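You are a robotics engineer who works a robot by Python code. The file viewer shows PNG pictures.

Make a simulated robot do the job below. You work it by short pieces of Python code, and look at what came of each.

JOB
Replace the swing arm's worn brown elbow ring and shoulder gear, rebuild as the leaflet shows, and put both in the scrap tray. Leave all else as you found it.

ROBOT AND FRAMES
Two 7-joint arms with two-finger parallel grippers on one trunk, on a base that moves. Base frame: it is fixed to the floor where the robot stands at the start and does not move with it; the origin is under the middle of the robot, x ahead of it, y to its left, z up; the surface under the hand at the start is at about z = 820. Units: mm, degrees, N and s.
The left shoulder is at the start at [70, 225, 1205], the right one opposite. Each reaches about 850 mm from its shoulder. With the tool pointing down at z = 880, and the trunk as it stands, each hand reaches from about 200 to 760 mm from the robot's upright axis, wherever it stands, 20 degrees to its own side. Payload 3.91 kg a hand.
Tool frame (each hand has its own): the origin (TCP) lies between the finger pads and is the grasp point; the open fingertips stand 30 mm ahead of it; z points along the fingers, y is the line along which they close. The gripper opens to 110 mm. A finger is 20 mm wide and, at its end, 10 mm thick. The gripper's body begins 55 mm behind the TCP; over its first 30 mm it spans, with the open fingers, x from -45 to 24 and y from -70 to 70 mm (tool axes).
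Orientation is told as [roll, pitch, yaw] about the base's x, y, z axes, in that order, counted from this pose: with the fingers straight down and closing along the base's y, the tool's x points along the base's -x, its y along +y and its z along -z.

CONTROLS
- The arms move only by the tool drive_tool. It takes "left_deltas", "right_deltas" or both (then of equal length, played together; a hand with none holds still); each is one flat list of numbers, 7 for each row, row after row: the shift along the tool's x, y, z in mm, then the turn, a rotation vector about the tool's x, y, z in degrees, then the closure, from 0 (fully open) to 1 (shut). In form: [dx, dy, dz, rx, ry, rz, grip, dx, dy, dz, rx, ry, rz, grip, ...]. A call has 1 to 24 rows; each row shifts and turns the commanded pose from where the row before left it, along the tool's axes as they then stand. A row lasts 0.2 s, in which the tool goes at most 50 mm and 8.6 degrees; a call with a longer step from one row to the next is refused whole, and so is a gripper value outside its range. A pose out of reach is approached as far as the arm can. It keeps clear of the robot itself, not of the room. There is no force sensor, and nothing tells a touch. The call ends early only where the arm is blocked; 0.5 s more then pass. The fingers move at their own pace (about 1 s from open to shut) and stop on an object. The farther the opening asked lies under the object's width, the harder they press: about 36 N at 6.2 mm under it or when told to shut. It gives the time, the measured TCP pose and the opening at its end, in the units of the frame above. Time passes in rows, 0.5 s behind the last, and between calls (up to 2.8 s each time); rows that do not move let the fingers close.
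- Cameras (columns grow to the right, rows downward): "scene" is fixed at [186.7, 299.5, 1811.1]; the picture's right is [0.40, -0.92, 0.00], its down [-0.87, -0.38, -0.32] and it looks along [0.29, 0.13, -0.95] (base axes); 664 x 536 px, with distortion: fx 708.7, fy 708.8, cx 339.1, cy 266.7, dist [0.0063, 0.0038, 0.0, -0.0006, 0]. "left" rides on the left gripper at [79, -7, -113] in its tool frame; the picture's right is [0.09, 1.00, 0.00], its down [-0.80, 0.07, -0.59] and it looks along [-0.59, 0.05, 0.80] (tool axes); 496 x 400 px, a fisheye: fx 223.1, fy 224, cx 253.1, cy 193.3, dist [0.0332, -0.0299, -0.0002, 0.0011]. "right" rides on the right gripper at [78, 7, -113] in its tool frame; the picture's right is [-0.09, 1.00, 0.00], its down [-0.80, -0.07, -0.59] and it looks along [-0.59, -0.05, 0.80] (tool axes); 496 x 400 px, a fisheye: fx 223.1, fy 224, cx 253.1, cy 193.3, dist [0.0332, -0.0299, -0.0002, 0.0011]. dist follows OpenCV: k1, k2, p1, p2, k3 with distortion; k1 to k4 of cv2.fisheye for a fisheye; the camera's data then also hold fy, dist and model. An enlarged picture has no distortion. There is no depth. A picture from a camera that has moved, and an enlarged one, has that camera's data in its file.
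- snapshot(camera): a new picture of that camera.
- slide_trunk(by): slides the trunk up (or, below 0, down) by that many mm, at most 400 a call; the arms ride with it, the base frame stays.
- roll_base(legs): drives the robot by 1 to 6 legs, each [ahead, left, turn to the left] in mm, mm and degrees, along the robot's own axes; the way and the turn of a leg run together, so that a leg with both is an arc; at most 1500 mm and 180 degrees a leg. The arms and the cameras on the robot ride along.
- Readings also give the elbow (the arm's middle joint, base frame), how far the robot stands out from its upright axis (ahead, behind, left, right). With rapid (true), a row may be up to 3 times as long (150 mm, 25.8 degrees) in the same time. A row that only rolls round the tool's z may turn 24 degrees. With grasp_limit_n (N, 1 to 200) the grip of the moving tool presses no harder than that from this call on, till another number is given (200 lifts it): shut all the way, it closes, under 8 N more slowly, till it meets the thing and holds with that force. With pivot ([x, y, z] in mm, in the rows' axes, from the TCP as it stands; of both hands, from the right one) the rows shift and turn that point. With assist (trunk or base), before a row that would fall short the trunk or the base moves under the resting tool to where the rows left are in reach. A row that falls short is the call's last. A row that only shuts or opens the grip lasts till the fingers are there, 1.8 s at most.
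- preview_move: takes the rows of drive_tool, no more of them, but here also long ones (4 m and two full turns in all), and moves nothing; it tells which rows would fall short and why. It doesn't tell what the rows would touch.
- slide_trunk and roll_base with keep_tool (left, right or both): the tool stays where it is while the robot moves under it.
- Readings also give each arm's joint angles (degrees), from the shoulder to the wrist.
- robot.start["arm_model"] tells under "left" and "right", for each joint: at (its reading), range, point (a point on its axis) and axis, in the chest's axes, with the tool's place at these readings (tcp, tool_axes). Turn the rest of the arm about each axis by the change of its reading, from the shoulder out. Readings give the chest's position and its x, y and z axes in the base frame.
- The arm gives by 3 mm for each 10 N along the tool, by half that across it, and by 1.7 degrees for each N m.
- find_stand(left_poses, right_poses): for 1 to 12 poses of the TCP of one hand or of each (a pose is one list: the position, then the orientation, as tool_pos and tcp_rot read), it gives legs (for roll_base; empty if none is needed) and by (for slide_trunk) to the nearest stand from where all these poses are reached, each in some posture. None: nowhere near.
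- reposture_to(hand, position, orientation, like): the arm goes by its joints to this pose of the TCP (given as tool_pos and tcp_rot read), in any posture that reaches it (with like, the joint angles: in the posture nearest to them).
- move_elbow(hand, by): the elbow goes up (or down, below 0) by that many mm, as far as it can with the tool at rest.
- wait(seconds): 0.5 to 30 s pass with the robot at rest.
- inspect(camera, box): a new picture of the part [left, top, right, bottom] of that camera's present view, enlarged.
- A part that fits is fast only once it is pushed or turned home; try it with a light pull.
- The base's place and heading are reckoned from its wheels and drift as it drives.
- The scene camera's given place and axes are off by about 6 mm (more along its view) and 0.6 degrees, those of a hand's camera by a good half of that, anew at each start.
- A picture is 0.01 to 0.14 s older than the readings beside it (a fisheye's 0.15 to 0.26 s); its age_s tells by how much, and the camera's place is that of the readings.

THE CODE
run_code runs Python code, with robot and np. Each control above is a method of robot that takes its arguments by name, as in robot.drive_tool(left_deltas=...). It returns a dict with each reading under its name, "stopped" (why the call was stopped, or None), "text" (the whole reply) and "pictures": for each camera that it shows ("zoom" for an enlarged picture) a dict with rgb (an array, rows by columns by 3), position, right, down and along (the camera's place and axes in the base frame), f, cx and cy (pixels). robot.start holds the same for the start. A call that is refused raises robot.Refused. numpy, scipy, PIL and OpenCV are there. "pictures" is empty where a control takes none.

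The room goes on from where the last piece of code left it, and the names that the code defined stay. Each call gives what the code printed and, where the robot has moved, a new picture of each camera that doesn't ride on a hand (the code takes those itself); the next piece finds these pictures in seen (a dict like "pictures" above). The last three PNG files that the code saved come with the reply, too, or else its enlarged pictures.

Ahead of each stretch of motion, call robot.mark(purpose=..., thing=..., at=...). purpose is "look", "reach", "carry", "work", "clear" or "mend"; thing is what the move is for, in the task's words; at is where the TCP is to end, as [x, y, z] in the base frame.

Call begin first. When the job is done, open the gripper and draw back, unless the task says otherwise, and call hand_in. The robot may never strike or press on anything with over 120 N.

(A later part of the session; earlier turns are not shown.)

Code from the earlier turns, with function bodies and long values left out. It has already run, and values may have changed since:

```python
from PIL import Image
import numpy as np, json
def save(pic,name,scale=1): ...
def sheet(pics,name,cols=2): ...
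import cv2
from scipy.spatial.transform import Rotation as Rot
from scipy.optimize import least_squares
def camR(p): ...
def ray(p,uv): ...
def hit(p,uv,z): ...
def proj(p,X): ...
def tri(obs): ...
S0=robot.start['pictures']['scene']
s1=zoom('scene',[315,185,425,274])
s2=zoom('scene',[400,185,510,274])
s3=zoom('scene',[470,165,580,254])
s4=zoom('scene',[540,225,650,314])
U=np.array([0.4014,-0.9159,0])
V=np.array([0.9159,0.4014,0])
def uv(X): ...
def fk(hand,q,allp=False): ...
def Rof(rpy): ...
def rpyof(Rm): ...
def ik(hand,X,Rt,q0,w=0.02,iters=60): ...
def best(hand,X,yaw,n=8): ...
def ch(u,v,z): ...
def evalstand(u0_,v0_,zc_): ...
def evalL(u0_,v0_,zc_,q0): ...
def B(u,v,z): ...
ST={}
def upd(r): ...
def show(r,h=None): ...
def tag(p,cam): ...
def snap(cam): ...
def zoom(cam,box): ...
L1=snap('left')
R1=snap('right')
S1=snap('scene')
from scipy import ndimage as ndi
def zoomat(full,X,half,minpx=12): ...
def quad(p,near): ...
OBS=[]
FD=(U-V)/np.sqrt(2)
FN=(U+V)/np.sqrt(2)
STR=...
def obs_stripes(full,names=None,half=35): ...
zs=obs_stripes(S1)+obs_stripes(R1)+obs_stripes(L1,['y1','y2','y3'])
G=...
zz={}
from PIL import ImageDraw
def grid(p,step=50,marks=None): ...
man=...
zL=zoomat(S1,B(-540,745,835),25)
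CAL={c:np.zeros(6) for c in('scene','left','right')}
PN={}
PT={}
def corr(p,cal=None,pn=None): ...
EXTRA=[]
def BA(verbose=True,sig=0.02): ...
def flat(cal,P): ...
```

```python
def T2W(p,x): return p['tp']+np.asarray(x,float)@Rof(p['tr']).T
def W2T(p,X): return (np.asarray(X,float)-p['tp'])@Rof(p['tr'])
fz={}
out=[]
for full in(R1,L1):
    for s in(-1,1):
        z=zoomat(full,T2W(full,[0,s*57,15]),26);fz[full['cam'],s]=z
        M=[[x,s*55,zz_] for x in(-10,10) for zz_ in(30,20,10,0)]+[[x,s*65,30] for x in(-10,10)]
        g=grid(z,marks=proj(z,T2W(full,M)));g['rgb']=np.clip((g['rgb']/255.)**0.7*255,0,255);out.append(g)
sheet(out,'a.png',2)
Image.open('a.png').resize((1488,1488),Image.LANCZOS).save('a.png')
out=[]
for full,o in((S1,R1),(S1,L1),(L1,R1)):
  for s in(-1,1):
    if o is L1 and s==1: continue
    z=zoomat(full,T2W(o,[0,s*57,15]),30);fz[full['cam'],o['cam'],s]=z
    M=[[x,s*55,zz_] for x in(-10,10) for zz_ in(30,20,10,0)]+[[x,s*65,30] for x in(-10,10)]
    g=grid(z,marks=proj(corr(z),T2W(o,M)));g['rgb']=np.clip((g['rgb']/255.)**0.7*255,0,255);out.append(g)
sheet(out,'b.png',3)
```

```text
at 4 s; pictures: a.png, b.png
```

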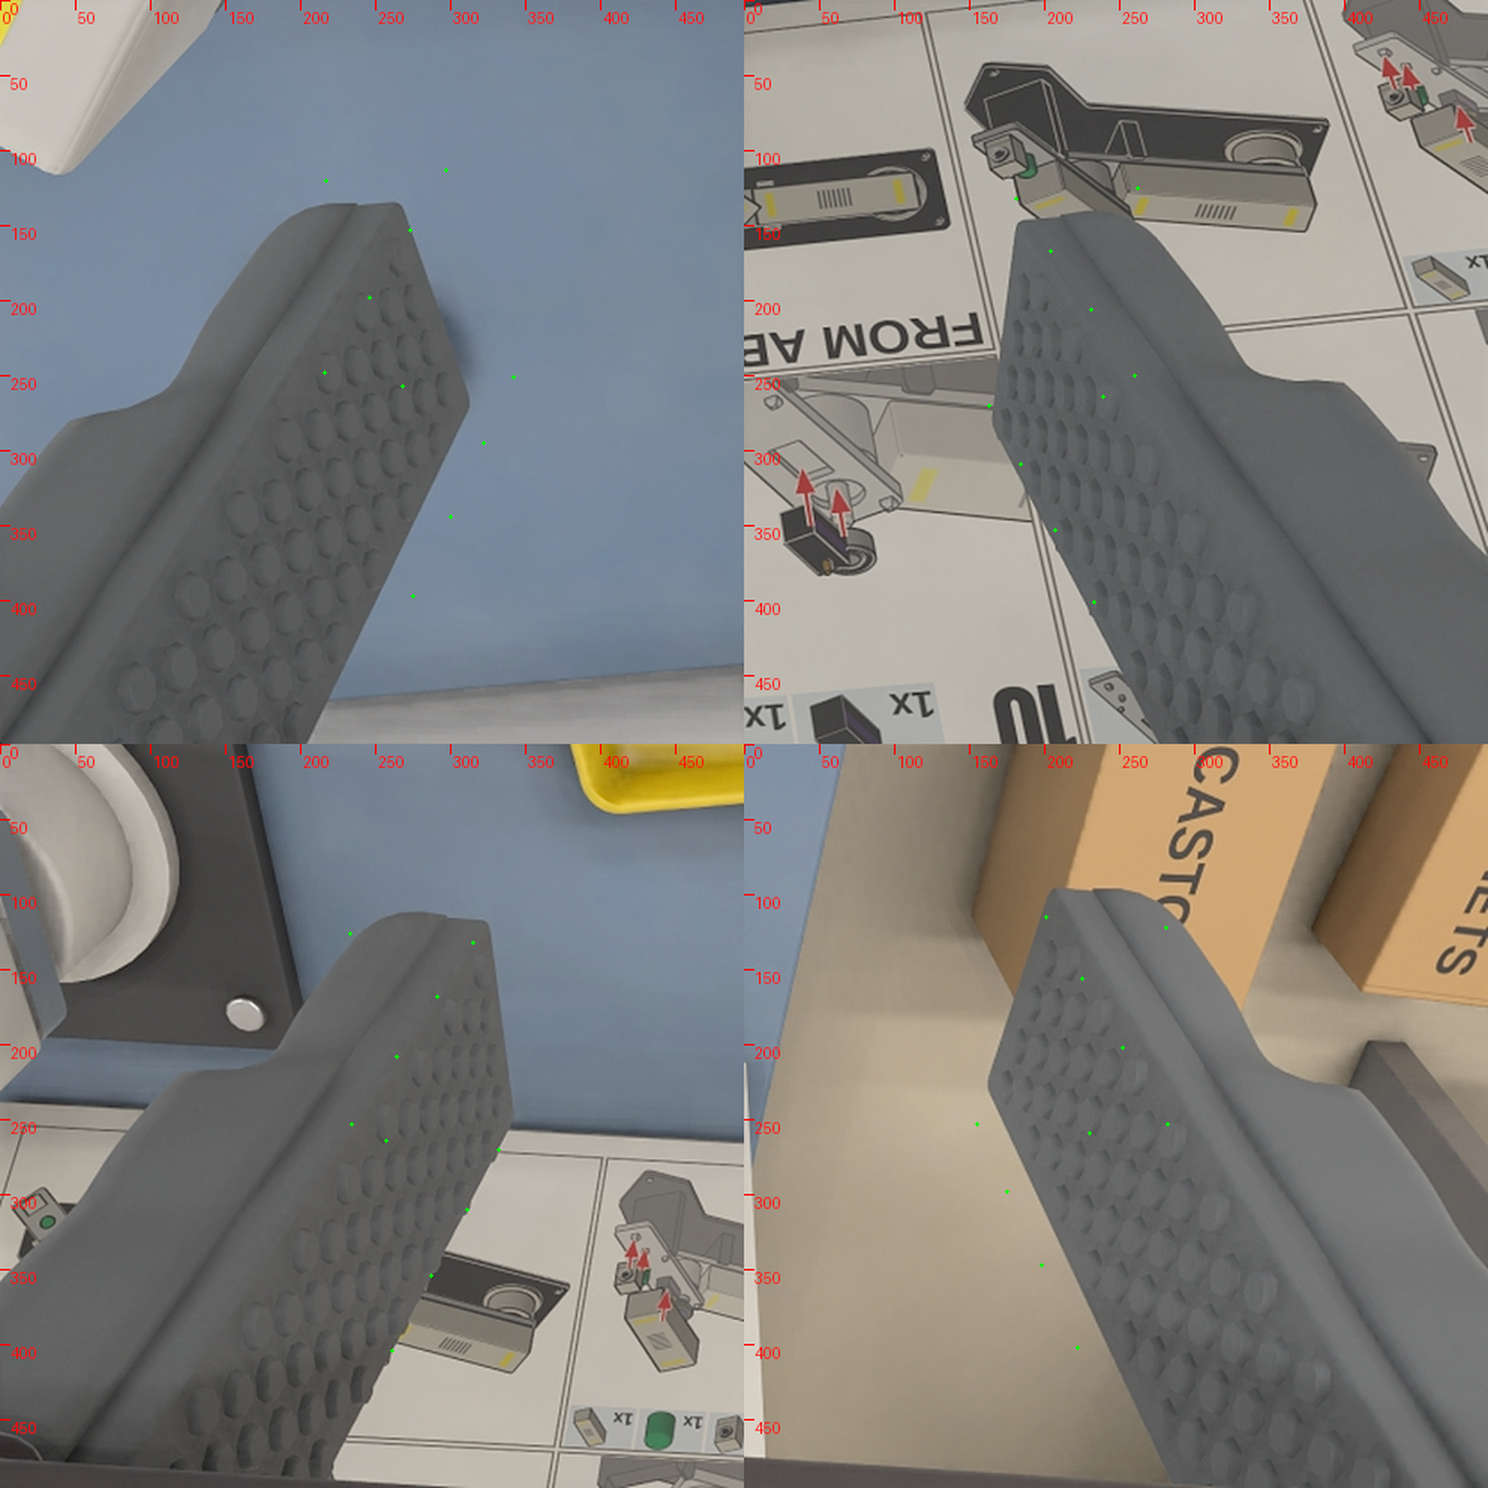

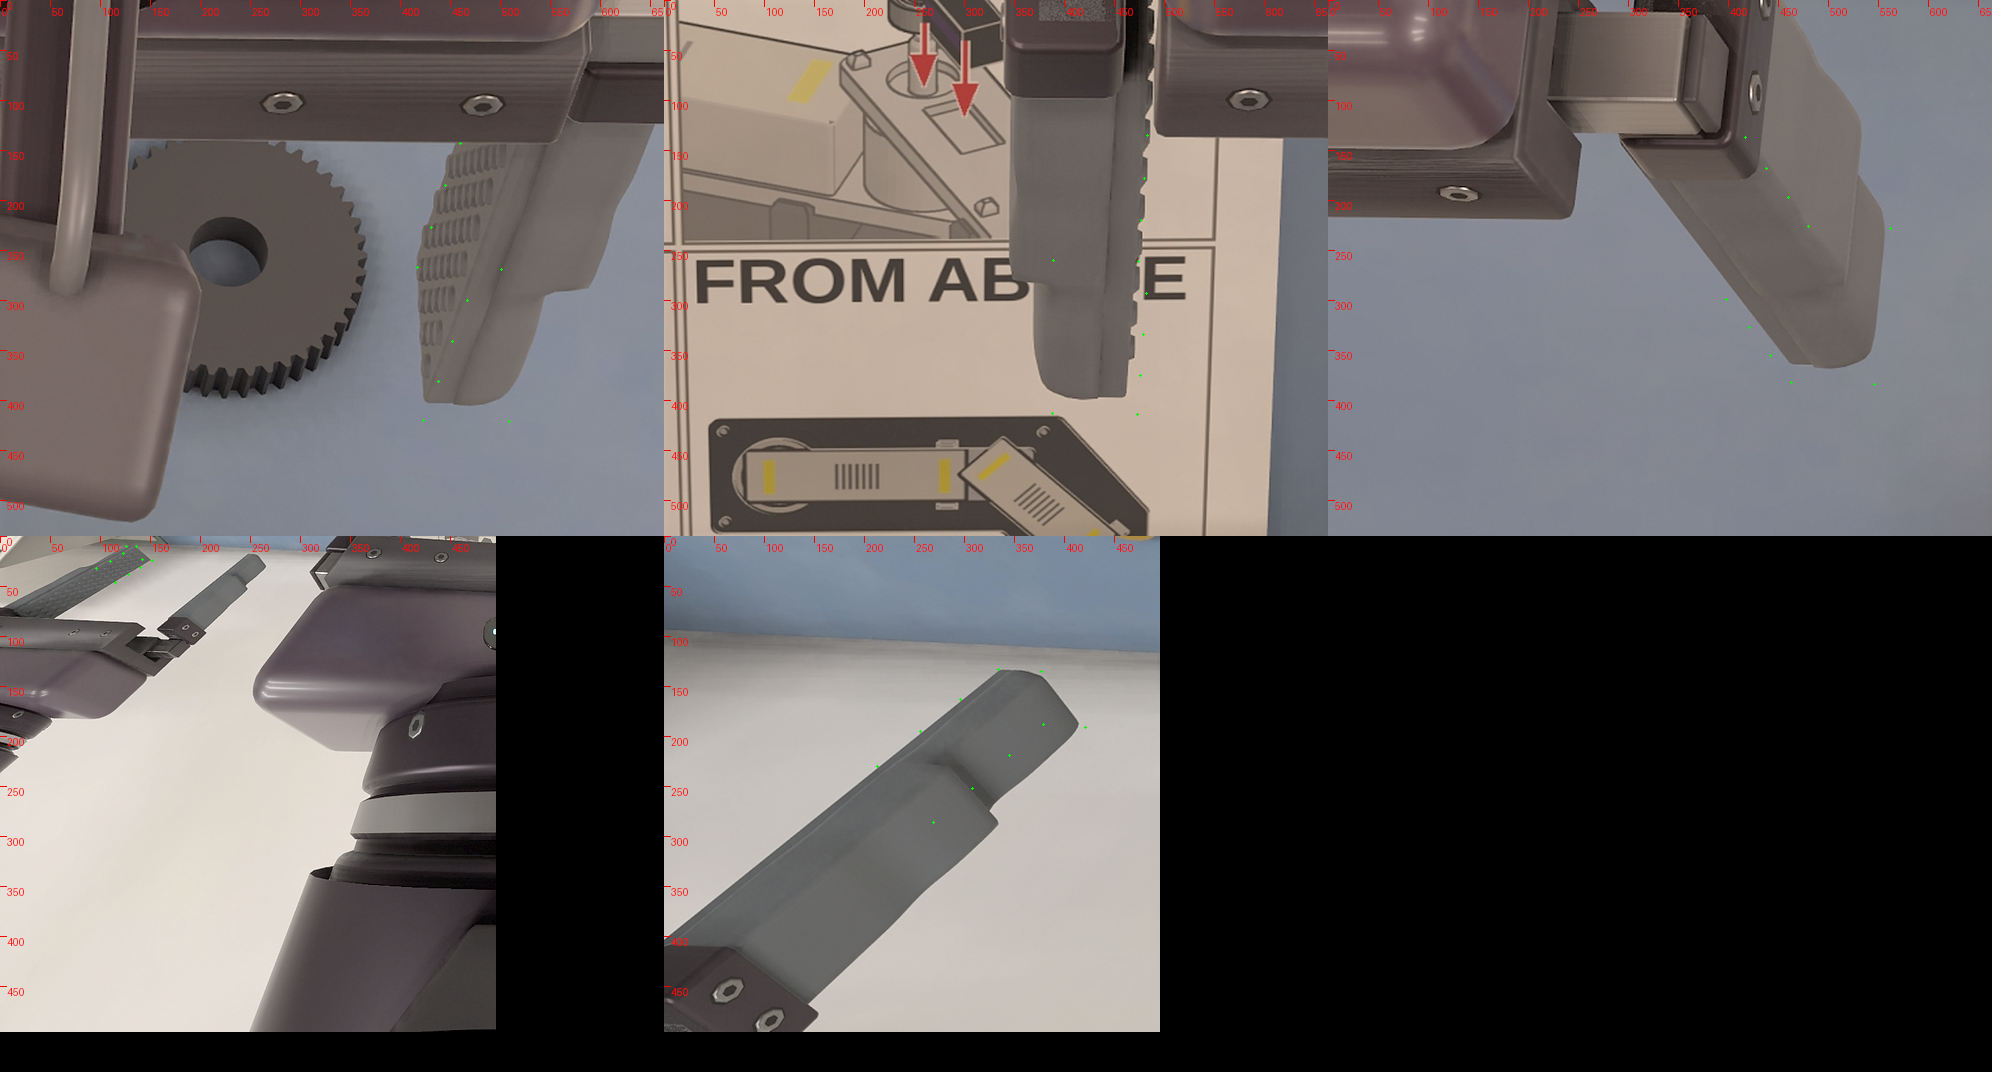

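```python
sz={}
for cam,pts in(('right',[(241,498),(337,500),(637,486),(752,471),(303,751),(588,767)]),('left',[(270,443),(377,455),(656,471),(750,472),(360,697),(645,697)])):
    for i,(x,y) in enumerate(pts):
        sz[cam,i]=zoom(cam,[x/2-15,y/2-15,x/2+15,min(400,y/2+15)])
sheet([grid(v) for k,v in sz.items() if k[0]=='right'],'a.png',3)
sheet([grid(v) for k,v in sz.items() if k[0]=='left'],'b.png',3)
```

```text
at 4 s; pictures: a.png, b.png
```

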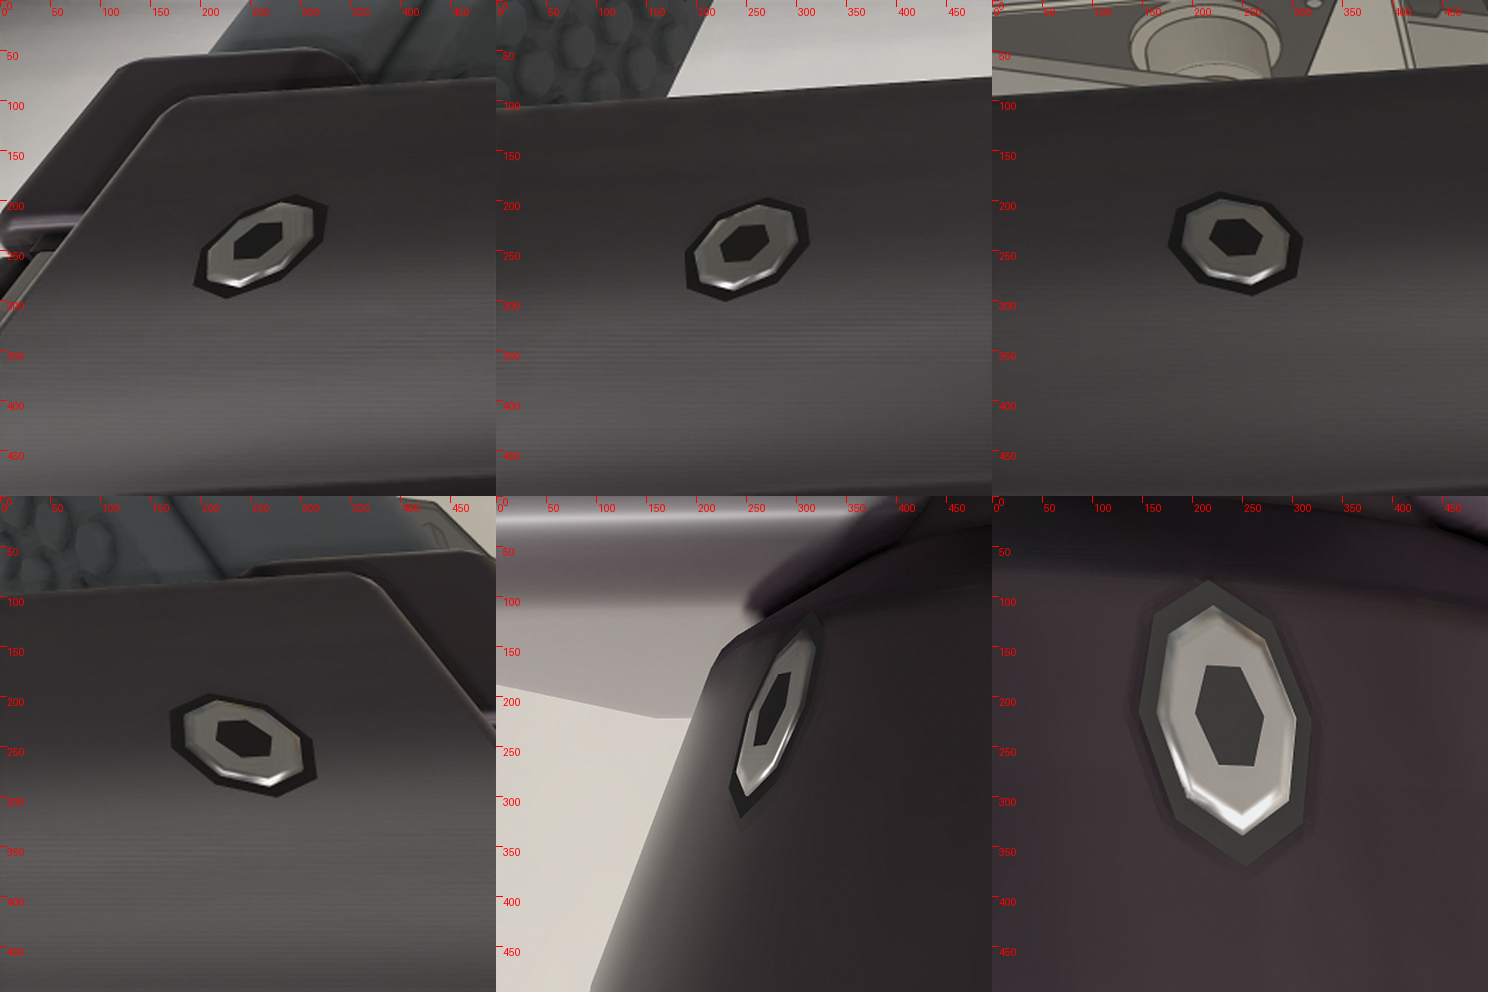

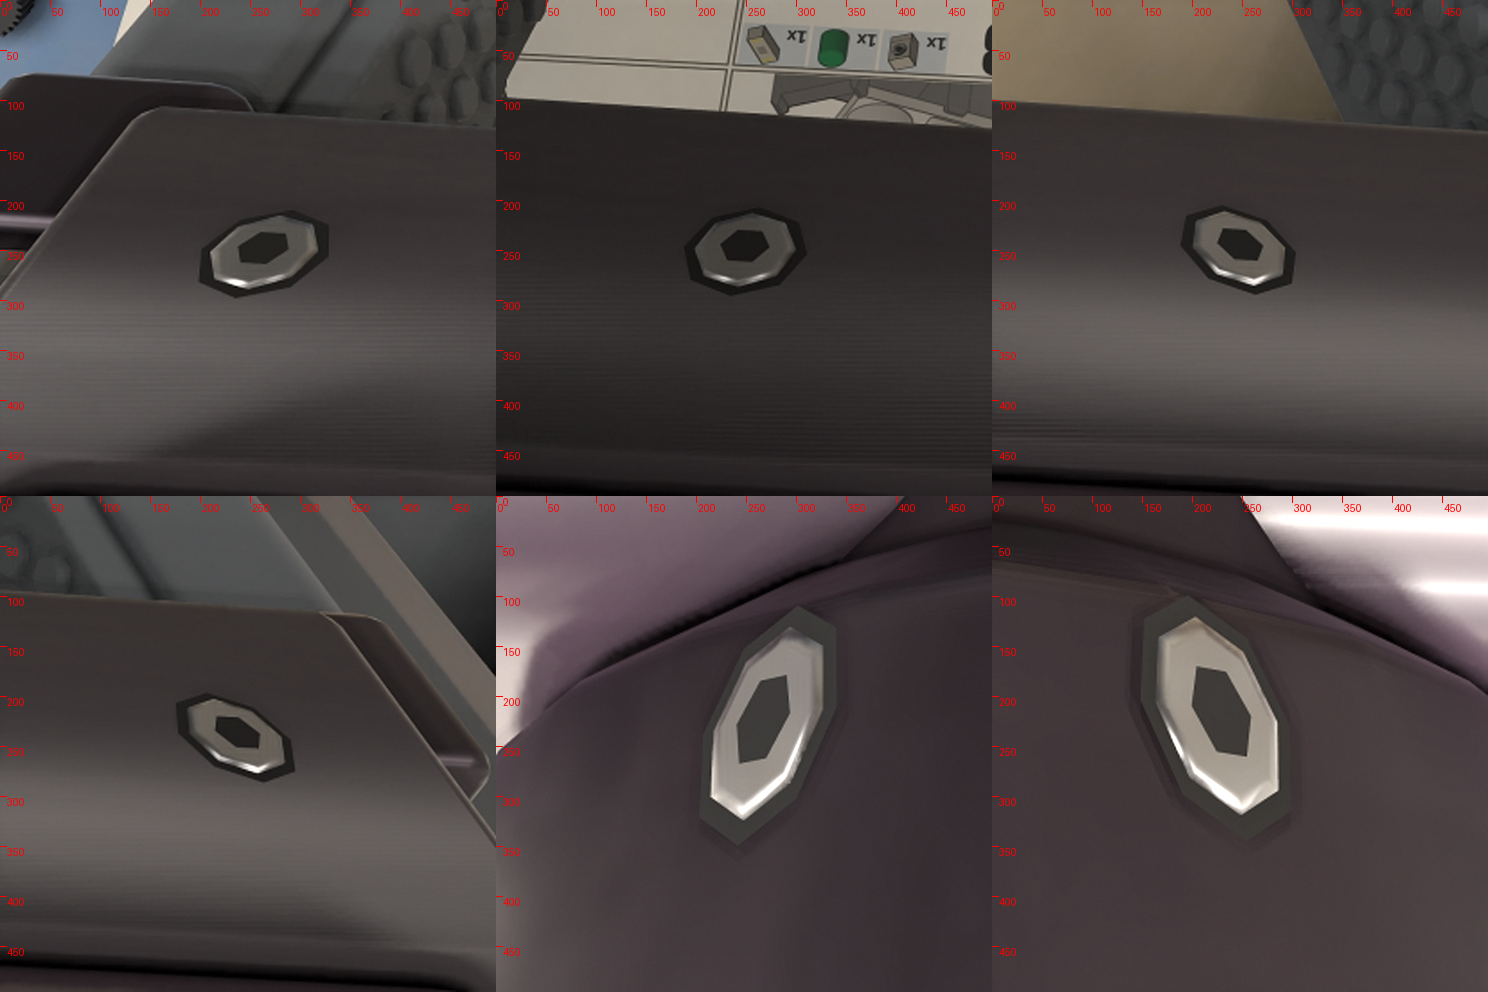

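```python
TOBS=[] # (pic, ownerpic, featfn, px, sigma_mm)
SH=np.array([9.4,0.3,0.3, 24.,33,60,-63, 25,22,-132])
def tipf(sx,sy): return lambda s: np.array([sx*s[0],sy*(55+s[1]),30-s[2]])
def scr(i,sy): return lambda s: np.array([s[3],sy*s[4+i],s[6]])
def rear(sy): return lambda s: np.array([s[7],sy*s[8],s[9]])
for cam,own,d in(('right',R1,{-1:[(267.3,134.7),(312.7,269.3)],1:[(182.7,147.3),(166,282.7)]}),('left',L1,{-1:[(326,118),(342.7,247.3)],1:[(206.7,96),(162.7,228)]})):
    for s,(n_,f_) in d.items():
        TOBS.append((fz[cam,s],own,tipf(1,s),n_,.2));TOBS.append((fz[cam,s],own,tipf(-1,s),f_,.2))
F=[scr(1,-1),scr(0,-1),scr(0,1),scr(1,1),rear(-1),rear(1)]
for cam,own,pts in(('right',R1,[(258,241),(249,242.5),(244,237.5),(244,242.5),(276,213),(237.5,220)]),('left',L1,[(263.5,247.5),(249,245.5),(248,245),(237.5,236),(267,223),(229,215.5)])):
    for i,px in enumerate(pts): TOBS.append((sz[cam,i],own,F[i],px,.08))
TOBS+=[(fz['scene','right',-1],R1,tipf(1,-1),(424,402),.25),(fz['scene','right',1],R1,tipf(1,1),(463,397),.25),(fz['scene','left',-1],L1,tipf(1,-1),(462,363),.3),
(fz['scene','right',-1],R1,scr(0,-1),(283,103),.12),(fz['scene','right',-1],R1,scr(1,-1),(482,105),.12),(fz['scene','right',1],R1,scr(1,1),(584,100),.12),(fz['scene','left',-1],L1,scr(1,-1),(131,194),.12)]
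OBS.append((fz['scene','right',-1],'gear',np.array([228.5,251.5])))
def BA(verbose=True,sig=0.02,show_pts=True):
    from collections import Counter
    cnt=Counter(n for n,_ in set((n,(p['cam'],p['t'] if p['cam']!='scene' else 0)) for p,n,_ in OBS))
    obs=[o for o in OBS if cnt[o[1]]>=2];names=sorted(set(o[1] for o in obs))
    keys=sorted(set((p['cam'],p['t']) for p,_,_ in obs if p['cam']!='scene'))
    cams=['scene','left','right'];ns=len(SH)
    for n in names:
        if n not in PT: PT[n]=tri([(corr(p),px) for p,m,px in obs if m==n])[0]
    x0=np.r_[np.concatenate([CAL[c] for c in cams]),np.concatenate([PN.get(k,np.zeros(6)) for k in keys]),np.concatenate([PT[n] for n in names]),SH]
    groups={}
    for p,n,px in obs:
        g=groups.setdefault((p['cam'],p['t'] if p['cam']!='scene' else 0),[p,[],[]])
        g[1].append(names.index(n));g[2].append(np.linalg.solve(camR(p).T,ray(p,px)[0]))
    tg=[(p,own,f,np.linalg.solve(camR(p).T,ray(p,px)[0]),sg,Rof(own['tr'])) for p,own,f,px,sg in TOBS]
    def un(x):
        cal={c:x[6*i:6*i+6] for i,c in enumerate(cams)};pn={k:x[18+6*i:24+6*i] for i,k in enumerate(keys)}
        return cal,pn,x[18+6*len(keys):-ns].reshape(-1,3),x[-ns:]
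    def res(x,det=False):
        cal,pn,P,sh=un(x);r=[];D={};Z=np.zeros(6)
        for k,(p,idx,d) in groups.items():
            q=corr(p,cal[k[0]],pn.get(k,Z));c=(P[idx]-q['position'])@camR(q).T;n=np.linalg.norm(c,axis=1)[:,None]
            d=np.array(d);e=c/n-d/np.linalg.norm(d,axis=1)[:,None]
            r.append((np.degrees(e)/(sig*0.5 if k[0]=='scene' else sig*2)).ravel());D[k]=[(names[i],round(float(v),2)) for i,v in zip(idx,np.linalg.norm(e*n,axis=1))]
        cache={};te=[]
        for p,own,f,d,sg,Ro in tg:
            ck=(p['cam'],p['t'])
            if ck not in cache: q=corr(p,cal[p['cam']],Z);cache[ck]=(q['position'],camR(q))
            o,Rc=cache[ck];w=Ro@f(sh)
            if p['cam']=='scene':
                n6=pn.get((own['cam'],own['t']),Z);w=w+np.cross(np.radians(n6[3:]),w)+n6[:3]
            c=Rc@(own['tp']+w-o);n=np.linalg.norm(c);e=c-n*d/np.linalg.norm(d);r.append(e/sg);te.append(np.linalg.norm(e))
        if det: return D,np.array(te)
        r.append(cal['scene']/[10,10,10,.7,.7,.7])
        for c in cams[1:]: r.append(cal[c]/[2.5,2.5,2.5,.3,.3,.3])
        for k in keys: r.append(pn[k]/[.35,.35,.35,.08,.08,.08])
        r.append((sh[:4]-[9.5,.3,.3,24])/[.6,.5,.5,2])
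        Pd=dict(zip(names,P))
        for f in EXTRA: r.append(np.atleast_1d(f(cal,Pd)))
        return np.concatenate(r)
    s=least_squares(res,x0,loss='soft_l1',f_scale=2.0,max_nfev=40)
    cal,pn,P,sh=un(s.x);CAL.update(cal);PN.update(pn);PT.update(dict(zip(names,P)));SH[:]=sh
    cov=np.linalg.pinv(s.jac.T@s.jac);sd=np.sqrt(np.diag(cov))
    if verbose:
        for i,c in enumerate(cams): print(c,CAL[c],'+-',sd[6*i:6*i+6])
        D,te=res(s.x,True);print('shape',SH,'toolres',te)
        for k,v in D.items(): print(k,'pn',PN.get(k),'rms',np.sqrt(np.mean([a[1]**2 for a in v])).round(2),'worst',sorted(v,key=lambda a:-a[1])[:3])
        if show_pts:
          for i,n in enumerate(names):
            if n[-2:] not in('+-','-+','--'): print(n,uv(PT[n]),sd[18+6*len(keys)+3*i:][:3])
BA()
```

```text
scene [-3.35  2.31 -2.3   0.1  -0.75 -0.4 ] +- [1.16 2.07 1.33 0.15 0.08 0.07]
left [ 0.05  1.9  -2.86 -0.49 -0.42  0.19] +- [0.19 0.52 0.63 0.15 0.08 0.06]
right [ 2.6  -2.42  3.74  0.05 -0.37  0.2 ] +- [0.14 0.51 0.62 0.16 0.07 0.05]
shape [   9.54    0.56    0.32   23.42   25.15   45.8   -63.77   37.13   12.5  -106.45] toolres [0.42 0.49 0.17 0.16 0.03 0.11 0.13 0.38 0.09 0.11 0.2  0.15 0.28 0.39 0.29 0.35 0.18 0.16 3.94 2.28 0.31 0.22 0.27 0.05 0.09 0.07 0.04]
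('scene', 0) pn None rms 0.18 worst [('gear', 0.5), ('leafR', 0.32), ('y1--', 0.25)]
('right', 3.6) pn [-0.23 -0.09  0.21  0.03 -0.01 -0.05] rms 0.4 worst [('gear', 1.25), ('leafR', 0.89), ('y3--', 0.32)]
('left', 3.6) pn [ 0.24  0.08 -0.21  0.18  0.05  0.15] rms 0.36 worst [('ring', 1.01), ('sEnd', 0.71), ('gear', 0.65)]
gear [-49.65 817.73 828.62] [1.36 0.67 1.5 ]
leafL [-559.97  729.51  829.81] [1.12 1.23 1.58]
leafR [-160.7   734.31  831.42] [1.09 0.58 1.34]
ring [ 81.78 822.66 830.23] [1.44 0.79 1.55]
sBL [-228.41  695.85  830.27] [1.04 0.58 1.11]
sEnd [138.85 530.54 830.26] [0.94 0.9  1.12]
sFL [-226.81  599.94  830.2 ] [0.87 0.54 1.1 ]
y1++ [-183.98  665.86  940.2 ] [0.65 0.44 0.86]
y2++ [-28.24 667.88 940.24] [0.72 0.54 0.88]
y3++ [  25.59  670.55 1004.98] [0.67 0.55 0.85]
y4++ [ 107.6   590.46 1005.28] [0.65 0.68 0.85]
at 4 s; pictures: none, as the robot has not moved
```

```python
TOBS=[t for t in TOBS if t[2] not in F[4:]]
BA()
def cen(n): return np.mean([PT[k] for k in PT if k[:2]==n and len(k)==4],0)
c1,c2,c3,c4=[cen(n) for n in('y1','y2','y3','y4')]
print(uv(c1),uv(c2),uv(c3),uv(c4))
print('upper dir',np.degrees(np.arctan2(*(c2-c1)[1::-1])),np.linalg.norm(c2-c1),'fore dir',np.degrees(np.arctan2(*(c4-c3)[1::-1])),np.linalg.norm(c4-c3))
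for p in(s1,s2,s3,s4): p['cam']='scene';p['t']=0
for n,p,px,z in [('u',s1,(175,118),939),('u',s1,(175,348),939),('u',s2,(1213-664,112),939),('u',s2,(1227-664,340),939),('f',s3,(331,589-536),1004),('f',s3,(163,752-536),1004),('f',s4,(1132-664,688-536),1004),('f',s4,(962-664,866-536),1004)]:
    print(n,uv(hit(corr(p),px,z)))
```

```text
scene [-2.14  2.17 -2.76  0.09 -0.84 -0.47] +- [1.12 2.01 1.29 0.15 0.08 0.06]
left [-0.73  1.95 -2.97 -0.46 -0.11  0.16] +- [0.13 0.51 0.63 0.15 0.06 0.05]
right [ 2.22 -2.54  4.01  0.   -0.19  0.17] +- [0.13 0.5  0.62 0.15 0.06 0.05]
shape [  9.53   0.55   0.32  23.22  25.2   45.9  -63.54  22.77 -13.9  -84.19] toolres [0.24 0.22 0.15 0.08 0.08 0.11 0.16 0.17 0.06 0.04 0.01 0.01 0.03 0.02 0.03 0.06 0.5  0.43 0.27 0.07 0.15 0.03 0.01]
('scene', 0) pn None rms 0.17 worst [('gear', 0.48), ('leafR', 0.31), ('y1--', 0.23)]
('right', 3.6) pn [-0.04 -0.01  0.08 -0.01  0.03 -0.06] rms 0.36 worst [('gear', 1.14), ('leafR', 0.79), ('y1--', 0.32)]
('left', 3.6) pn [ 0.04  0.01 -0.08  0.07 -0.03  0.06] rms 0.36 worst [('ring', 1.02), ('gear', 0.69), ('sEnd', 0.66)]
gear [-50.18 818.78 827.22] [1.33 0.65 1.48]
leafL [-561.11  729.17  829.65] [1.09 1.18 1.55]
leafR [-161.29  734.92  830.36] [1.06 0.56 1.32]
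ring [ 81.51 823.99 828.54] [1.4  0.77 1.54]
sBL [-229.02  696.29  829.28] [1.02 0.56 1.09]
sEnd [138.91 531.27 829.24] [0.9  0.87 1.09]
sFL [-227.27  600.22  829.23] [0.85 0.52 1.08]
y1++ [-184.37  666.31  939.41] [0.64 0.43 0.85]
y2++ [-28.43 668.57 939.37] [0.7  0.52 0.87]
y3++ [  25.6   671.4  1003.97] [0.64 0.54 0.84]
y4++ [ 107.83  591.31 1004.24] [0.62 0.66 0.85]
[-188.84  648.6   939.4 ] [-32.87 650.9  939.36] [  10.87  661.15 1003.93] [  93.14  581.06 1004.21]
upper dir -65.48948212043709 155.987916745882 fore dir -110.5637557648809 114.81737759951758
u [-209.69  674.92  939.  ]
u [-209.13  620.09  939.  ]
u [-12.5  677.88 939.  ]
u [-12.52 623.59 939.  ]
f [  18.19  690.1  1004.  ]
f [ -18.99  652.68 1004.  ]
f [ 122.59  588.5  1004.  ]
f [  84.81  550.63 1004.  ]
at 4 s; pictures: none, as the robot has not moved
```

```python
_ls=least_squares
def least_squares(f,x0,**k):
    if 'max_nfev' in k: k.update(max_nfev=60,x_scale='jac')
    s=_ls(f,x0,**k);global LAST;LAST=s;return s
BA();print(LAST.cost,LAST.nfev,LAST.message)
```

```text
scene [-2.14  2.17 -2.76  0.09 -0.84 -0.47] +- [1.12 2.01 1.29 0.15 0.08 0.06]
left [-0.73  1.95 -2.97 -0.46 -0.11  0.16] +- [0.13 0.51 0.63 0.15 0.06 0.05]
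right [ 2.22 -2.54  4.01  0.   -0.19  0.17] +- [0.13 0.5  0.62 0.15 0.06 0.05]
shape [     9.53      0.55      0.32     23.22     25.2      45.9     -63.54 -11123.48  20517.22  17235.79] toolres [0.24 0.22 0.15 0.08 0.08 0.11 0.16 0.17 0.06 0.04 0.01 0.01 0.03 0.02 0.03 0.06 0.5  0.43 0.27 0.07 0.15 0.03 0.01]
('scene', 0) pn None rms 0.17 worst [('gear', 0.48), ('leafR', 0.31), ('y1--', 0.23)]
('right', 3.6) pn [-0.04 -0.01  0.08 -0.01  0.03 -0.06] rms 0.36 worst [('gear', 1.14), ('leafR', 0.79), ('y1--', 0.32)]
('left', 3.6) pn [ 0.04  0.01 -0.08  0.07 -0.03  0.06] rms 0.36 worst [('ring', 1.02), ('gear', 0.69), ('sEnd', 0.66)]
gear [-50.18 818.78 827.22] [1.33 0.65 1.48]
leafL [-561.11  729.17  829.65] [1.09 1.18 1.55]
leafR [-161.29  734.92  830.36] [1.06 0.56 1.32]
ring [ 81.51 823.99 828.54] [1.4  0.77 1.54]
sBL [-229.02  696.29  829.28] [1.02 0.56 1.09]
sEnd [138.91 531.27 829.24] [0.9  0.87 1.09]
sFL [-227.27  600.22  829.23] [0.85 0.52 1.08]
y1++ [-184.37  666.31  939.41] [0.64 0.43 0.85]
y2++ [-28.43 668.57 939.37] [0.7  0.52 0.87]
y3++ [  25.6   671.4  1003.97] [0.64 0.54 0.84]
y4++ [ 107.83  591.31 1004.24] [0.62 0.66 0.85]
45.51938925682549 2 `ftol` termination condition is satisfied.
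at 4 s; pictures: none, as the robot has not moved
```

```python
SH[7:]=[25,22,-132]
def least_squares(f,x0,**k):
    s=_ls(f,x0,**k);global LAST;LAST=s;return s
from scipy.spatial.transform import Slerp
def meas(h): return np.array(ST[h+'_tool_pos'],float),Rof(ST[h+'_tcp_rot'])
CMD={h:list(meas(h)) for h in('left','right')};GR={'left':0.,'right':0.}
def gw(w): return float(np.clip(1-w/110.,0,1))
def plan(h,wps,v=36.,w=7.5,ramp=2,n=None):
    # wps: list of dict(p=,rpy=|yaw=,g=closure,r=blend radius,v=speed of the leg into it)
    P=[CMD[h][0].copy()];Rs=[CMD[h][1].copy()];G=[GR[h]];Rad=[0];Vs=[v]
    for k in wps:
        P.append(np.array(k.get('p',P[-1]),float))
        Rs.append(Rof(k['rpy']) if 'rpy' in k else Rof([0,0,k['yaw']]) if 'yaw' in k else k.get('R',Rs[-1]))
        G.append(k.get('g',G[-1]));Rad.append(k.get('r',0));Vs.append(k.get('v',v))
    rv=[np.zeros(3)]
    for i in range(1,len(Rs)): rv.append(rv[-1]+np.degrees(Rot.from_matrix(Rs[i]@Rs[i-1].T).as_rotvec()))
    sl=Slerp(np.arange(len(Rs)),Rot.from_matrix(Rs))
    Q=np.c_[np.array(P),np.arange(len(P))]  # last column: the way's parameter
    pts=[Q[0]]
    for i in range(1,len(Q)):
        if i<len(Q)-1 and Rad[i]>0:
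            la=np.linalg.norm(P[i]-P[i-1]);lb=np.linalg.norm(P[i+1]-P[i])
            a=Q[i]+(Q[i-1]-Q[i])*min(.5,Rad[i]/max(la,1e-6));b=Q[i]+(Q[i+1]-Q[i])*min(.5,Rad[i]/max(lb,1e-6))
            s0=pts[-1];pts+=[s0+(a-s0)*t for t in np.linspace(0,1,30)[1:]]
            pts+=[(1-t)**2*a+2*t*(1-t)*Q[i]+t*t*b for t in np.linspace(0,1,30)[1:]]
        else:
            s0=pts[-1];pts+=[s0+(Q[i]-s0)*t for t in np.linspace(0,1,30)[1:]]
    pts=np.array(pts);par=np.clip(pts[:,3],0,len(P)-1);rr=sl(par)
    dl=np.linalg.norm(np.diff(pts[:,:3],axis=0),axis=1);da=np.degrees((rr[1:]*rr[:-1].inv()).magnitude())
    vv=np.array(Vs)[np.clip(np.ceil((par[1:]+par[:-1])/2).astype(int),1,len(P)-1)]
    c=np.r_[0,np.cumsum(np.maximum(dl/vv,da/w)+1e-9)]
    def prof(N):
        k=np.arange(N)+.5;s=np.minimum(1,np.minimum(k,N-k)/max(ramp,.5));return s
    N=1
    while prof(N).sum()<c[-1]: N+=1
    if n: N=max(N,n)
    s=np.cumsum(prof(N));s=s/s[-1]*c[-1]
    out=[]
    for x in s:
        pr=min(np.interp(x,c,par),len(P)-1)
        out.append((np.array([np.interp(x,c,pts[:,j]) for j in range(3)]),sl(pr).as_matrix(),float(np.interp(pr,np.arange(len(G)),G))))
    return out
def torows(h,ps):
    p,Rm=CMD[h];rows=[]
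    for q,Rq,g in ps:
        rows.append(list(Rm.T@(q-p))+list(np.degrees(Rot.from_matrix(Rm.T@Rq).as_rotvec()))+[float(np.clip(g,0,1))]);p,Rm=q,Rq
    return rows
def flat_(rows): return [float(x) for r in rows for x in r]
def run(h,ps,quiet=False,**kw):
    k=int(np.ceil(len(ps)/24));m=int(np.ceil(len(ps)/k))
    for i in range(0,len(ps),m):
        part=ps[i:i+m]
        r=robot.drive_tool(**{h+'_deltas':flat_(torows(h,part))},**kw);upd(r)
        CMD[h]=[part[-1][0].copy(),part[-1][1].copy()];GR[h]=part[-1][2]
        if r['stopped']: print(r['text']);break
    if not quiet: rep(h,r)
    return r
def rep(h,r=None):
    p,Rm=meas(h)
    print(h,'t',ST['t'],'stop',r and r['stopped'],'pos',p,'uvz',uv(p),'rpy',ST[h+'_tcp_rot'],'w',ST[h+'_grip_width'],'meas-cmd',p-CMD[h][0],np.degrees(Rot.from_matrix(Rm@CMD[h][1].T).as_rotvec()),'q',ST[h+'_joint angles'])
def go(h,wps,v=36.,w=7.5,ramp=2,n=None,quiet=False,**kw): return run(h,plan(h,wps,v,w,ramp,n),quiet,**kw)
def prev(h,wps,**k):
    ps=plan(h,wps,**k);N=len(ps)
    if N>24: ps=[ps[i] for i in np.linspace(0,N-1,24).round().astype(int)]
    print(N,'rows:',robot.preview_move(**{h+'_deltas':flat_(torows(h,ps))})['text'])
def grip(h,g,**kw): return run(h,[(CMD[h][0],CMD[h][1],g)],**kw)
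YF=-110.55;YU=-65.5
FC=(c3+c4)/2;UC=(c1+c2)/2;print(FC,UC)
wp=[dict(p=[FC[0],FC[1],1062],yaw=YF,g=gw(78))]
prev('right',wp)
prev('right',wp+[dict(p=[FC[0],FC[1],1000]),dict(p=[FC[0],FC[1],1075]),dict(p=B(260,640,1075)),dict(p=B(260,640,866))])
```

```text
[ 589.75  201.68 1004.07] [550.61 362.35 939.38]
20 rows: every row is in reach
36 rows: every row is in reach
at 4 s; pictures: scene
```

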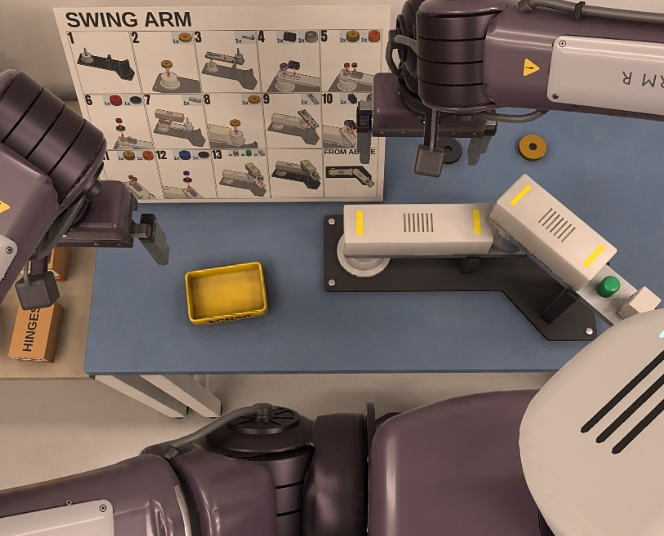

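```python
robot.mark(purpose='reach',thing='forearm cover',at=[590,202,1000])
go('right',wp)
R2=snap('right');S2=snap('scene');save(R2,'a.png',2)
for n,c in zip(('y1','y2','y3','y4'),(c1,c2,c3,c4)): STR[n][0]=c
zs=obs_stripes(R2,half=32)
sheet(zs,'b.png',4)
```

```text
right t 8.5 stop None pos [ 587.1  198.5 1063.1] uvz [  53.86  617.4  1063.1 ] rpy [0.3, 0.0, -110.5] w 78.4 meas-cmd [-2.65 -3.18  1.1 ] [-0.11 -0.28  0.05] q [124.6, 30.2, -112.9, 120.8, -71.0, 22.8, -47.9]
right y1 [-190.73  640.69  939.4 ] [35.98  9.42 35.98  9.45]
right y2 [-31.43 643.78 939.36] [36.11  9.74 36.11  9.78]
right y3 [  12.85  654.08 1003.93] [36.53  7.16 36.54  7.15]
right y4 [  98.59  571.79 1004.21] [ 7.15 36.61  7.25 36.61]
at 9 s; pictures: scene, a.png, b.png
```

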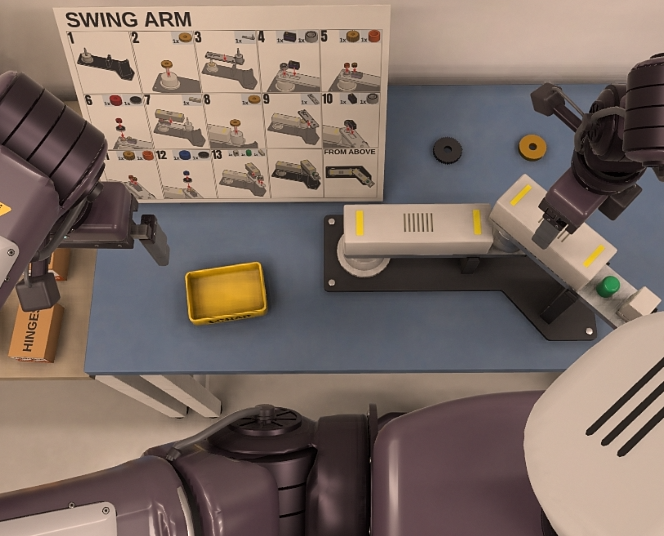

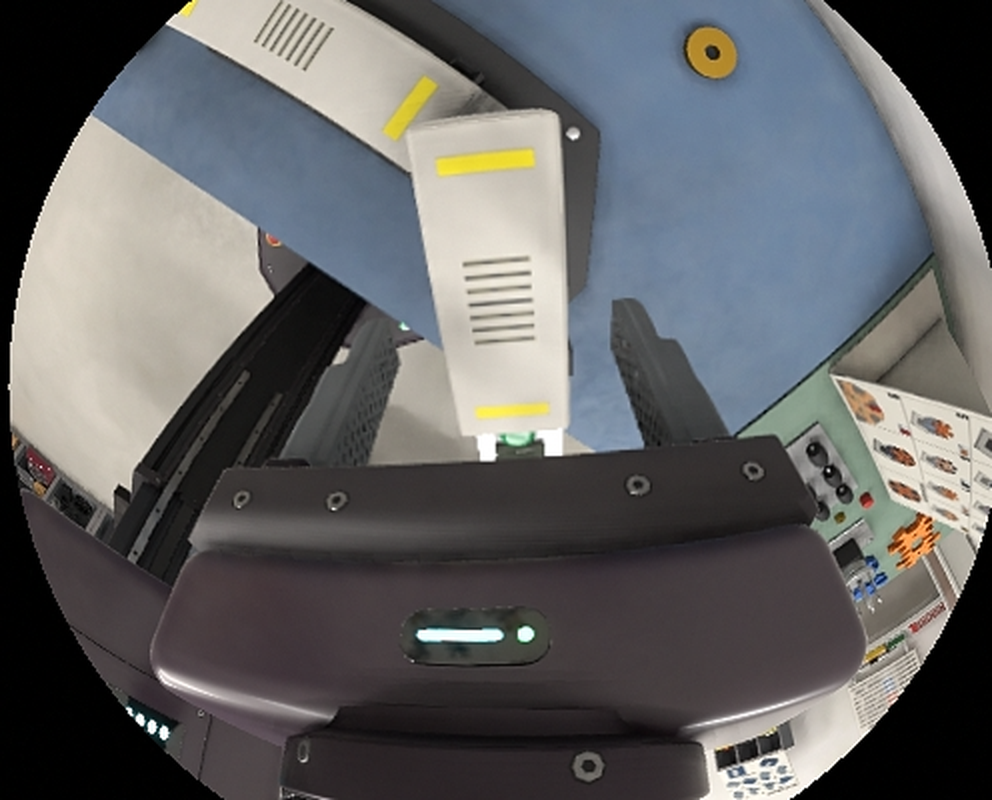

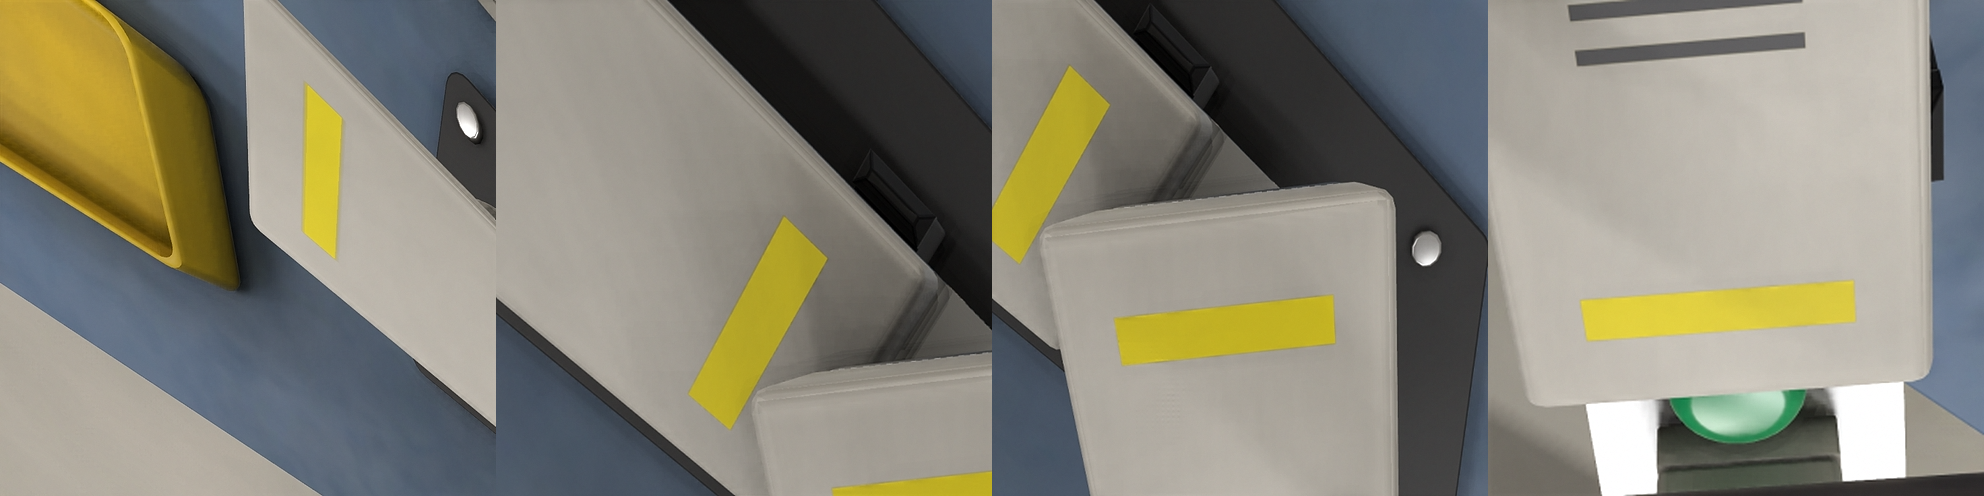

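```python
def edges(p,C,r,ang,sw=2.0,ch=None,ax=None,mode='max'):
    # edge points (pixels) of a horizontal circle, searched +-sw mm along the radius
    q=corr(p);im=ndi.gaussian_filter(p['rgb'].astype(float),(0.8,0.8,0));H,W=im.shape[:2];out=[];st=[]
    ss=np.linspace(-sw,sw,81)
    e1,e2=(np.array([1.,0,0]),np.array([0,1.,0])) if ax is None else ax
    for a in np.radians(ang):
        d=np.cos(a)*e1+np.sin(a)*e2;px=proj(q,np.array(C)+(r+ss)[:,None]*d)
        if px.min()<1 or px[:,0].max()>W-2 or px[:,1].max()>H-2: continue
        v=np.stack([ndi.map_coordinates(im[...,c],[px[:,1],px[:,0]],order=1) for c in range(3)],1)
        if ch is not None: g=np.gradient(v@np.array(ch,float))
        else: g=np.linalg.norm(np.gradient(v,axis=0),axis=1)
        g=ndi.gaussian_filter1d(g,1.5);i=np.argmax(g[2:-2])+2
        dd=(g[i-1]-g[i+1])/(2*(g[i-1]-2*g[i]+g[i+1])+1e-9);dd=np.clip(dd,-1,1)
        out.append(px[i]+dd*(px[i+1]-px[i-1])/2);st.append(g[i])
    return np.array(out),np.array(st)
def fitc(W,r=None):
    c=W[:,:2].mean(0)
    f=(lambda x:np.linalg.norm(W[:,:2]-x[:2],axis=1)-(x[2] if r is None else r))
    A=np.c_[2*W[:,:2],np.ones(len(W))];s=np.linalg.lstsq(A,(W[:,:2]**2).sum(1),rcond=None)[0]
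    x0=np.r_[s[:2],np.sqrt(s[2]+s[:2]@s[:2])]
    s=_ls(f,x0,loss='cauchy',f_scale=.15);return s.x[:2],(s.x[2] if r is None else r),np.median(np.abs(s.fun))
def circle(p,C,r,ang=np.arange(0,360,6),sw=2.0,ch=None,fix=False,it=3):
    C=np.array(C,float)
    for k in range(it):
        px,st=edges(p,C,r,ang,sw if k==0 else max(.7,sw/(1+k)),ch)
        W=hit(corr(p),px,C[2]);c,r,e=fitc(W,r if fix else None);C[:2]=c
    return C,r,e,px
out=[]
for full in(R2,S2):
    z=zoomat(full,PT['ring'],27);C,r,e,px=circle(z,PT['ring'],20,sw=3,ch=[-1,0,1]);C2,r2,e2,px2=circle(z,C,6,sw=1,ch=[1,0,0])
    print(uv(C),r,e,uv(C2),r2,e2);out.append(grid(z,marks=np.r_[px,px2]));OBS.append((z,'ring',proj(corr(z),C)))
zsc=zoomat(S2,PT['gear'],30);out.append(grid(zsc))
sheet(out,'a.png',3)
OBS.append((zs[0],'sBL',np.array([469.5,120])))
BA()
```

```text
[ 82.48 822.9  828.54] 19.6917312820708 0.45198463856373117 [ 82.74 823.54 828.54] 6.088109930682742 0.2957936267702568
[ 81.52 824.14 828.54] 20.94516407171196 0.03439086592432972 [ 81.48 824.14 828.54] 6.349800482358566 0.020454073836794873
scene [-3.38  3.8  -5.28  0.13 -0.72 -0.36] +- [0.96 1.04 1.62 0.07 0.06 0.06]
left [-0.49  1.88 -4.67 -0.54 -0.2   0.19] +- [0.13 0.38 0.68 0.09 0.06 0.05]
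right [ 2.37 -2.55  2.32 -0.03 -0.3   0.25] +- [0.13 0.36 0.67 0.07 0.06 0.05]
shape [  9.66   1.04   0.25  24.09  25.26  46.01 -64.81   3.84 -36.51 -34.05] toolres [0.48 0.58 0.17 0.15 0.04 0.17 0.18 0.18 0.08 0.07 0.07 0.03 0.02 0.01 0.01 0.05 0.59 0.23 0.54 0.03 0.18 0.08 0.06]
('scene', 0) pn None rms 0.21 worst [('gear', 0.47), ('sBL', 0.36), ('y1+-', 0.3)]
('right', 3.6) pn [-0.39 -1.07  0.3  -0.06 -0.02 -0.13] rms 0.39 worst [('gear', 1.29), ('leafR', 0.88), ('y3--', 0.29)]
('left', 3.6) pn [-0.31 -0.09  0.04  0.08 -0.   -0.  ] rms 0.41 worst [('ring', 1.17), ('sEnd', 0.94), ('gear', 0.59)]
('right', 8.5) pn [ 1.5   2.52 -0.35  0.05  0.02 -0.15] rms 0.92 worst [('ring', 3.84), ('sBL', 0.64), ('y1+-', 0.18)]
gear [-48.35 817.51 828.41] [1.06 0.83 1.45]
leafL [-560.85  729.69  829.32] [0.79 1.02 1.47]
leafR [-159.84  733.87  831.24] [0.78 0.67 1.31]
ring [ 83.26 822.47 830.07] [1.09 1.01 1.48]
sBL [-227.5   695.8   829.07] [0.61 0.61 1.01]
sEnd [140.71 529.4  829.21] [0.71 1.15 1.03]
sFL [-226.28  599.3   829.22] [0.54 0.58 1.01]
y1++ [-183.3   665.03  940.68] [0.49 0.57 0.82]
y2++ [-27.06 666.84 940.69] [0.55 0.78 0.83]
y3++ [  26.72  669.31 1005.86] [0.57 0.85 0.79]
y4++ [ 108.86  589.   1006.17] [0.58 1.01 0.78]
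at 9 s; pictures: a.png
```

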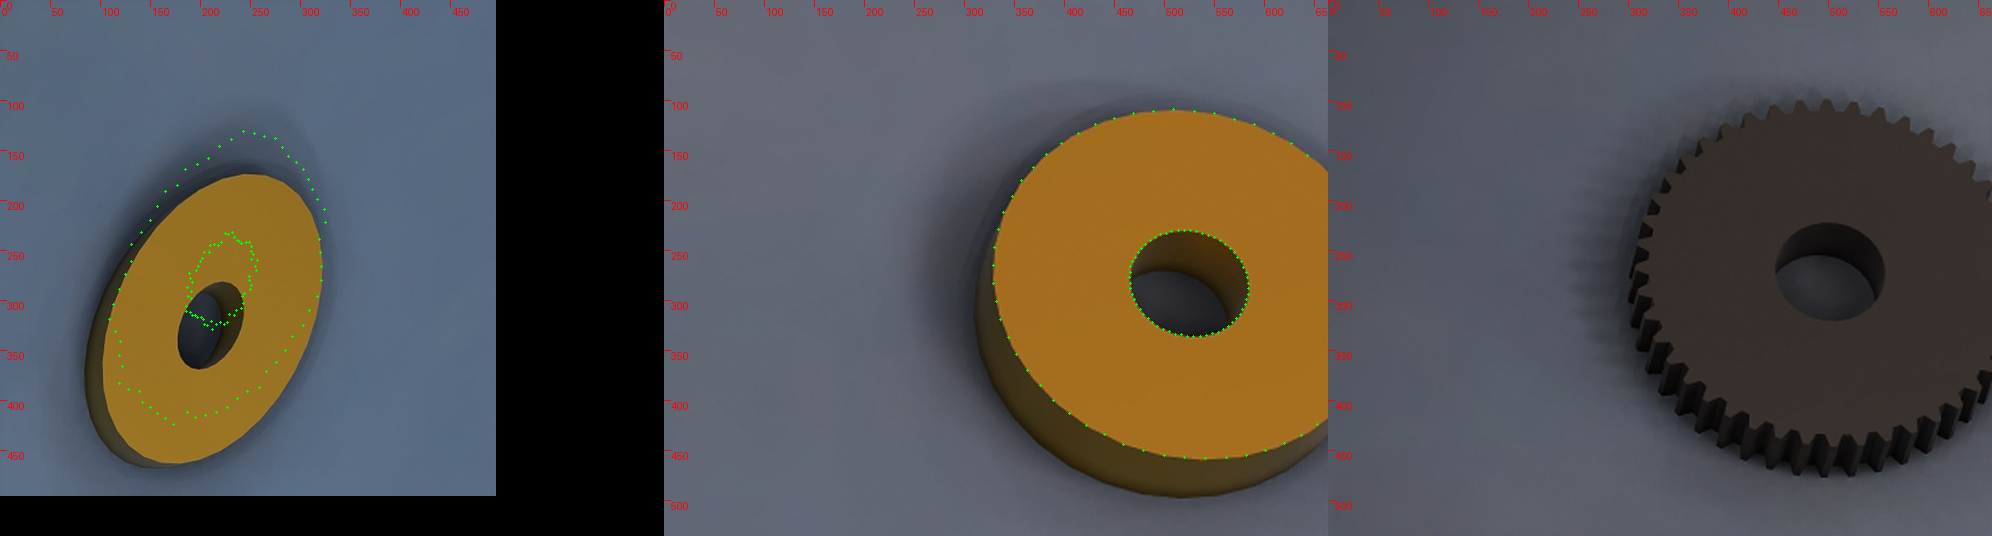

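```python
r=robot.snapshot(camera='right');print({k:v for k,v in r.items() if k!='pictures'})
R2b=r['pictures']['right']
np.set_printoptions(precision=4)
for p in [R2]+zs+[R2b]: print(p['position'],p['right'],p['along'],p['age_s'])
np.set_printoptions(precision=2)
print(np.abs(R2b['rgb'].astype(float)-R2['rgb']).mean())
tag(R2b,'right')
for n in('y2','y3','y4'):
    z=zoomat(R2,STR[n][0],32);q=quad(z,proj(z,STR[n][0]));print(n,q.mean(0),[px.round(1) for p,m,px in OBS if m[:2]==n and p['t']==8.5 and p['cam']=='right'],q)
```

```text
{'stopped': None, 'text': 'taken', 'taken': ''}
[ 620.9  269.1 1176.2] [ 0.9029 -0.43    0.0036] [-0.2526 -0.5372 -0.8048] 0.203
[ 620.9  269.1 1176.2] [ 0.9029 -0.43    0.0036] [-0.2526 -0.5372 -0.8048] 0.203
[ 620.9  269.1 1176.2] [ 0.9029 -0.43    0.0036] [-0.2526 -0.5372 -0.8048] 0.203
[ 620.9  269.1 1176.2] [ 0.9029 -0.43    0.0036] [-0.2526 -0.5372 -0.8048] 0.203
[ 620.9  269.1 1176.2] [ 0.9029 -0.43    0.0036] [-0.2526 -0.5372 -0.8048] 0.203
[ 620.9  269.1 1176.2] [ 0.9029 -0.43    0.0036] [-0.2526 -0.5372 -0.8048] 0.203
5.897452956989247
y2 [260.97 324.21] [array([287.5, 215.3]), array([331.3, 258.1]), array([233.6, 429.8]), array([191.4, 393.7])] [[287.48 215.28]
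 [331.35 258.09]
 [233.63 429.83]
 [191.4  393.63]]
y3 [233.77 330.08] [array([340.8, 294.5]), array([343., 343.]), array([129.6, 365.1]), array([121.6, 317.8])] [[340.84 294.42]
 [343.02 343.02]
 [129.62 365.11]
 [121.58 317.78]]
y4 [230.61 310.43] [array([367.2, 321.2]), array([ 98.5, 340.8]), array([ 91.4, 299.7]), array([365.3, 280. ])] [[367.24 321.26]
 [ 98.5  340.77]
 [ 91.44 299.67]
 [365.25 280.02]]
at 9 s; pictures: 111_zoom.png, 112_zoom.png, 113_zoom.png
```

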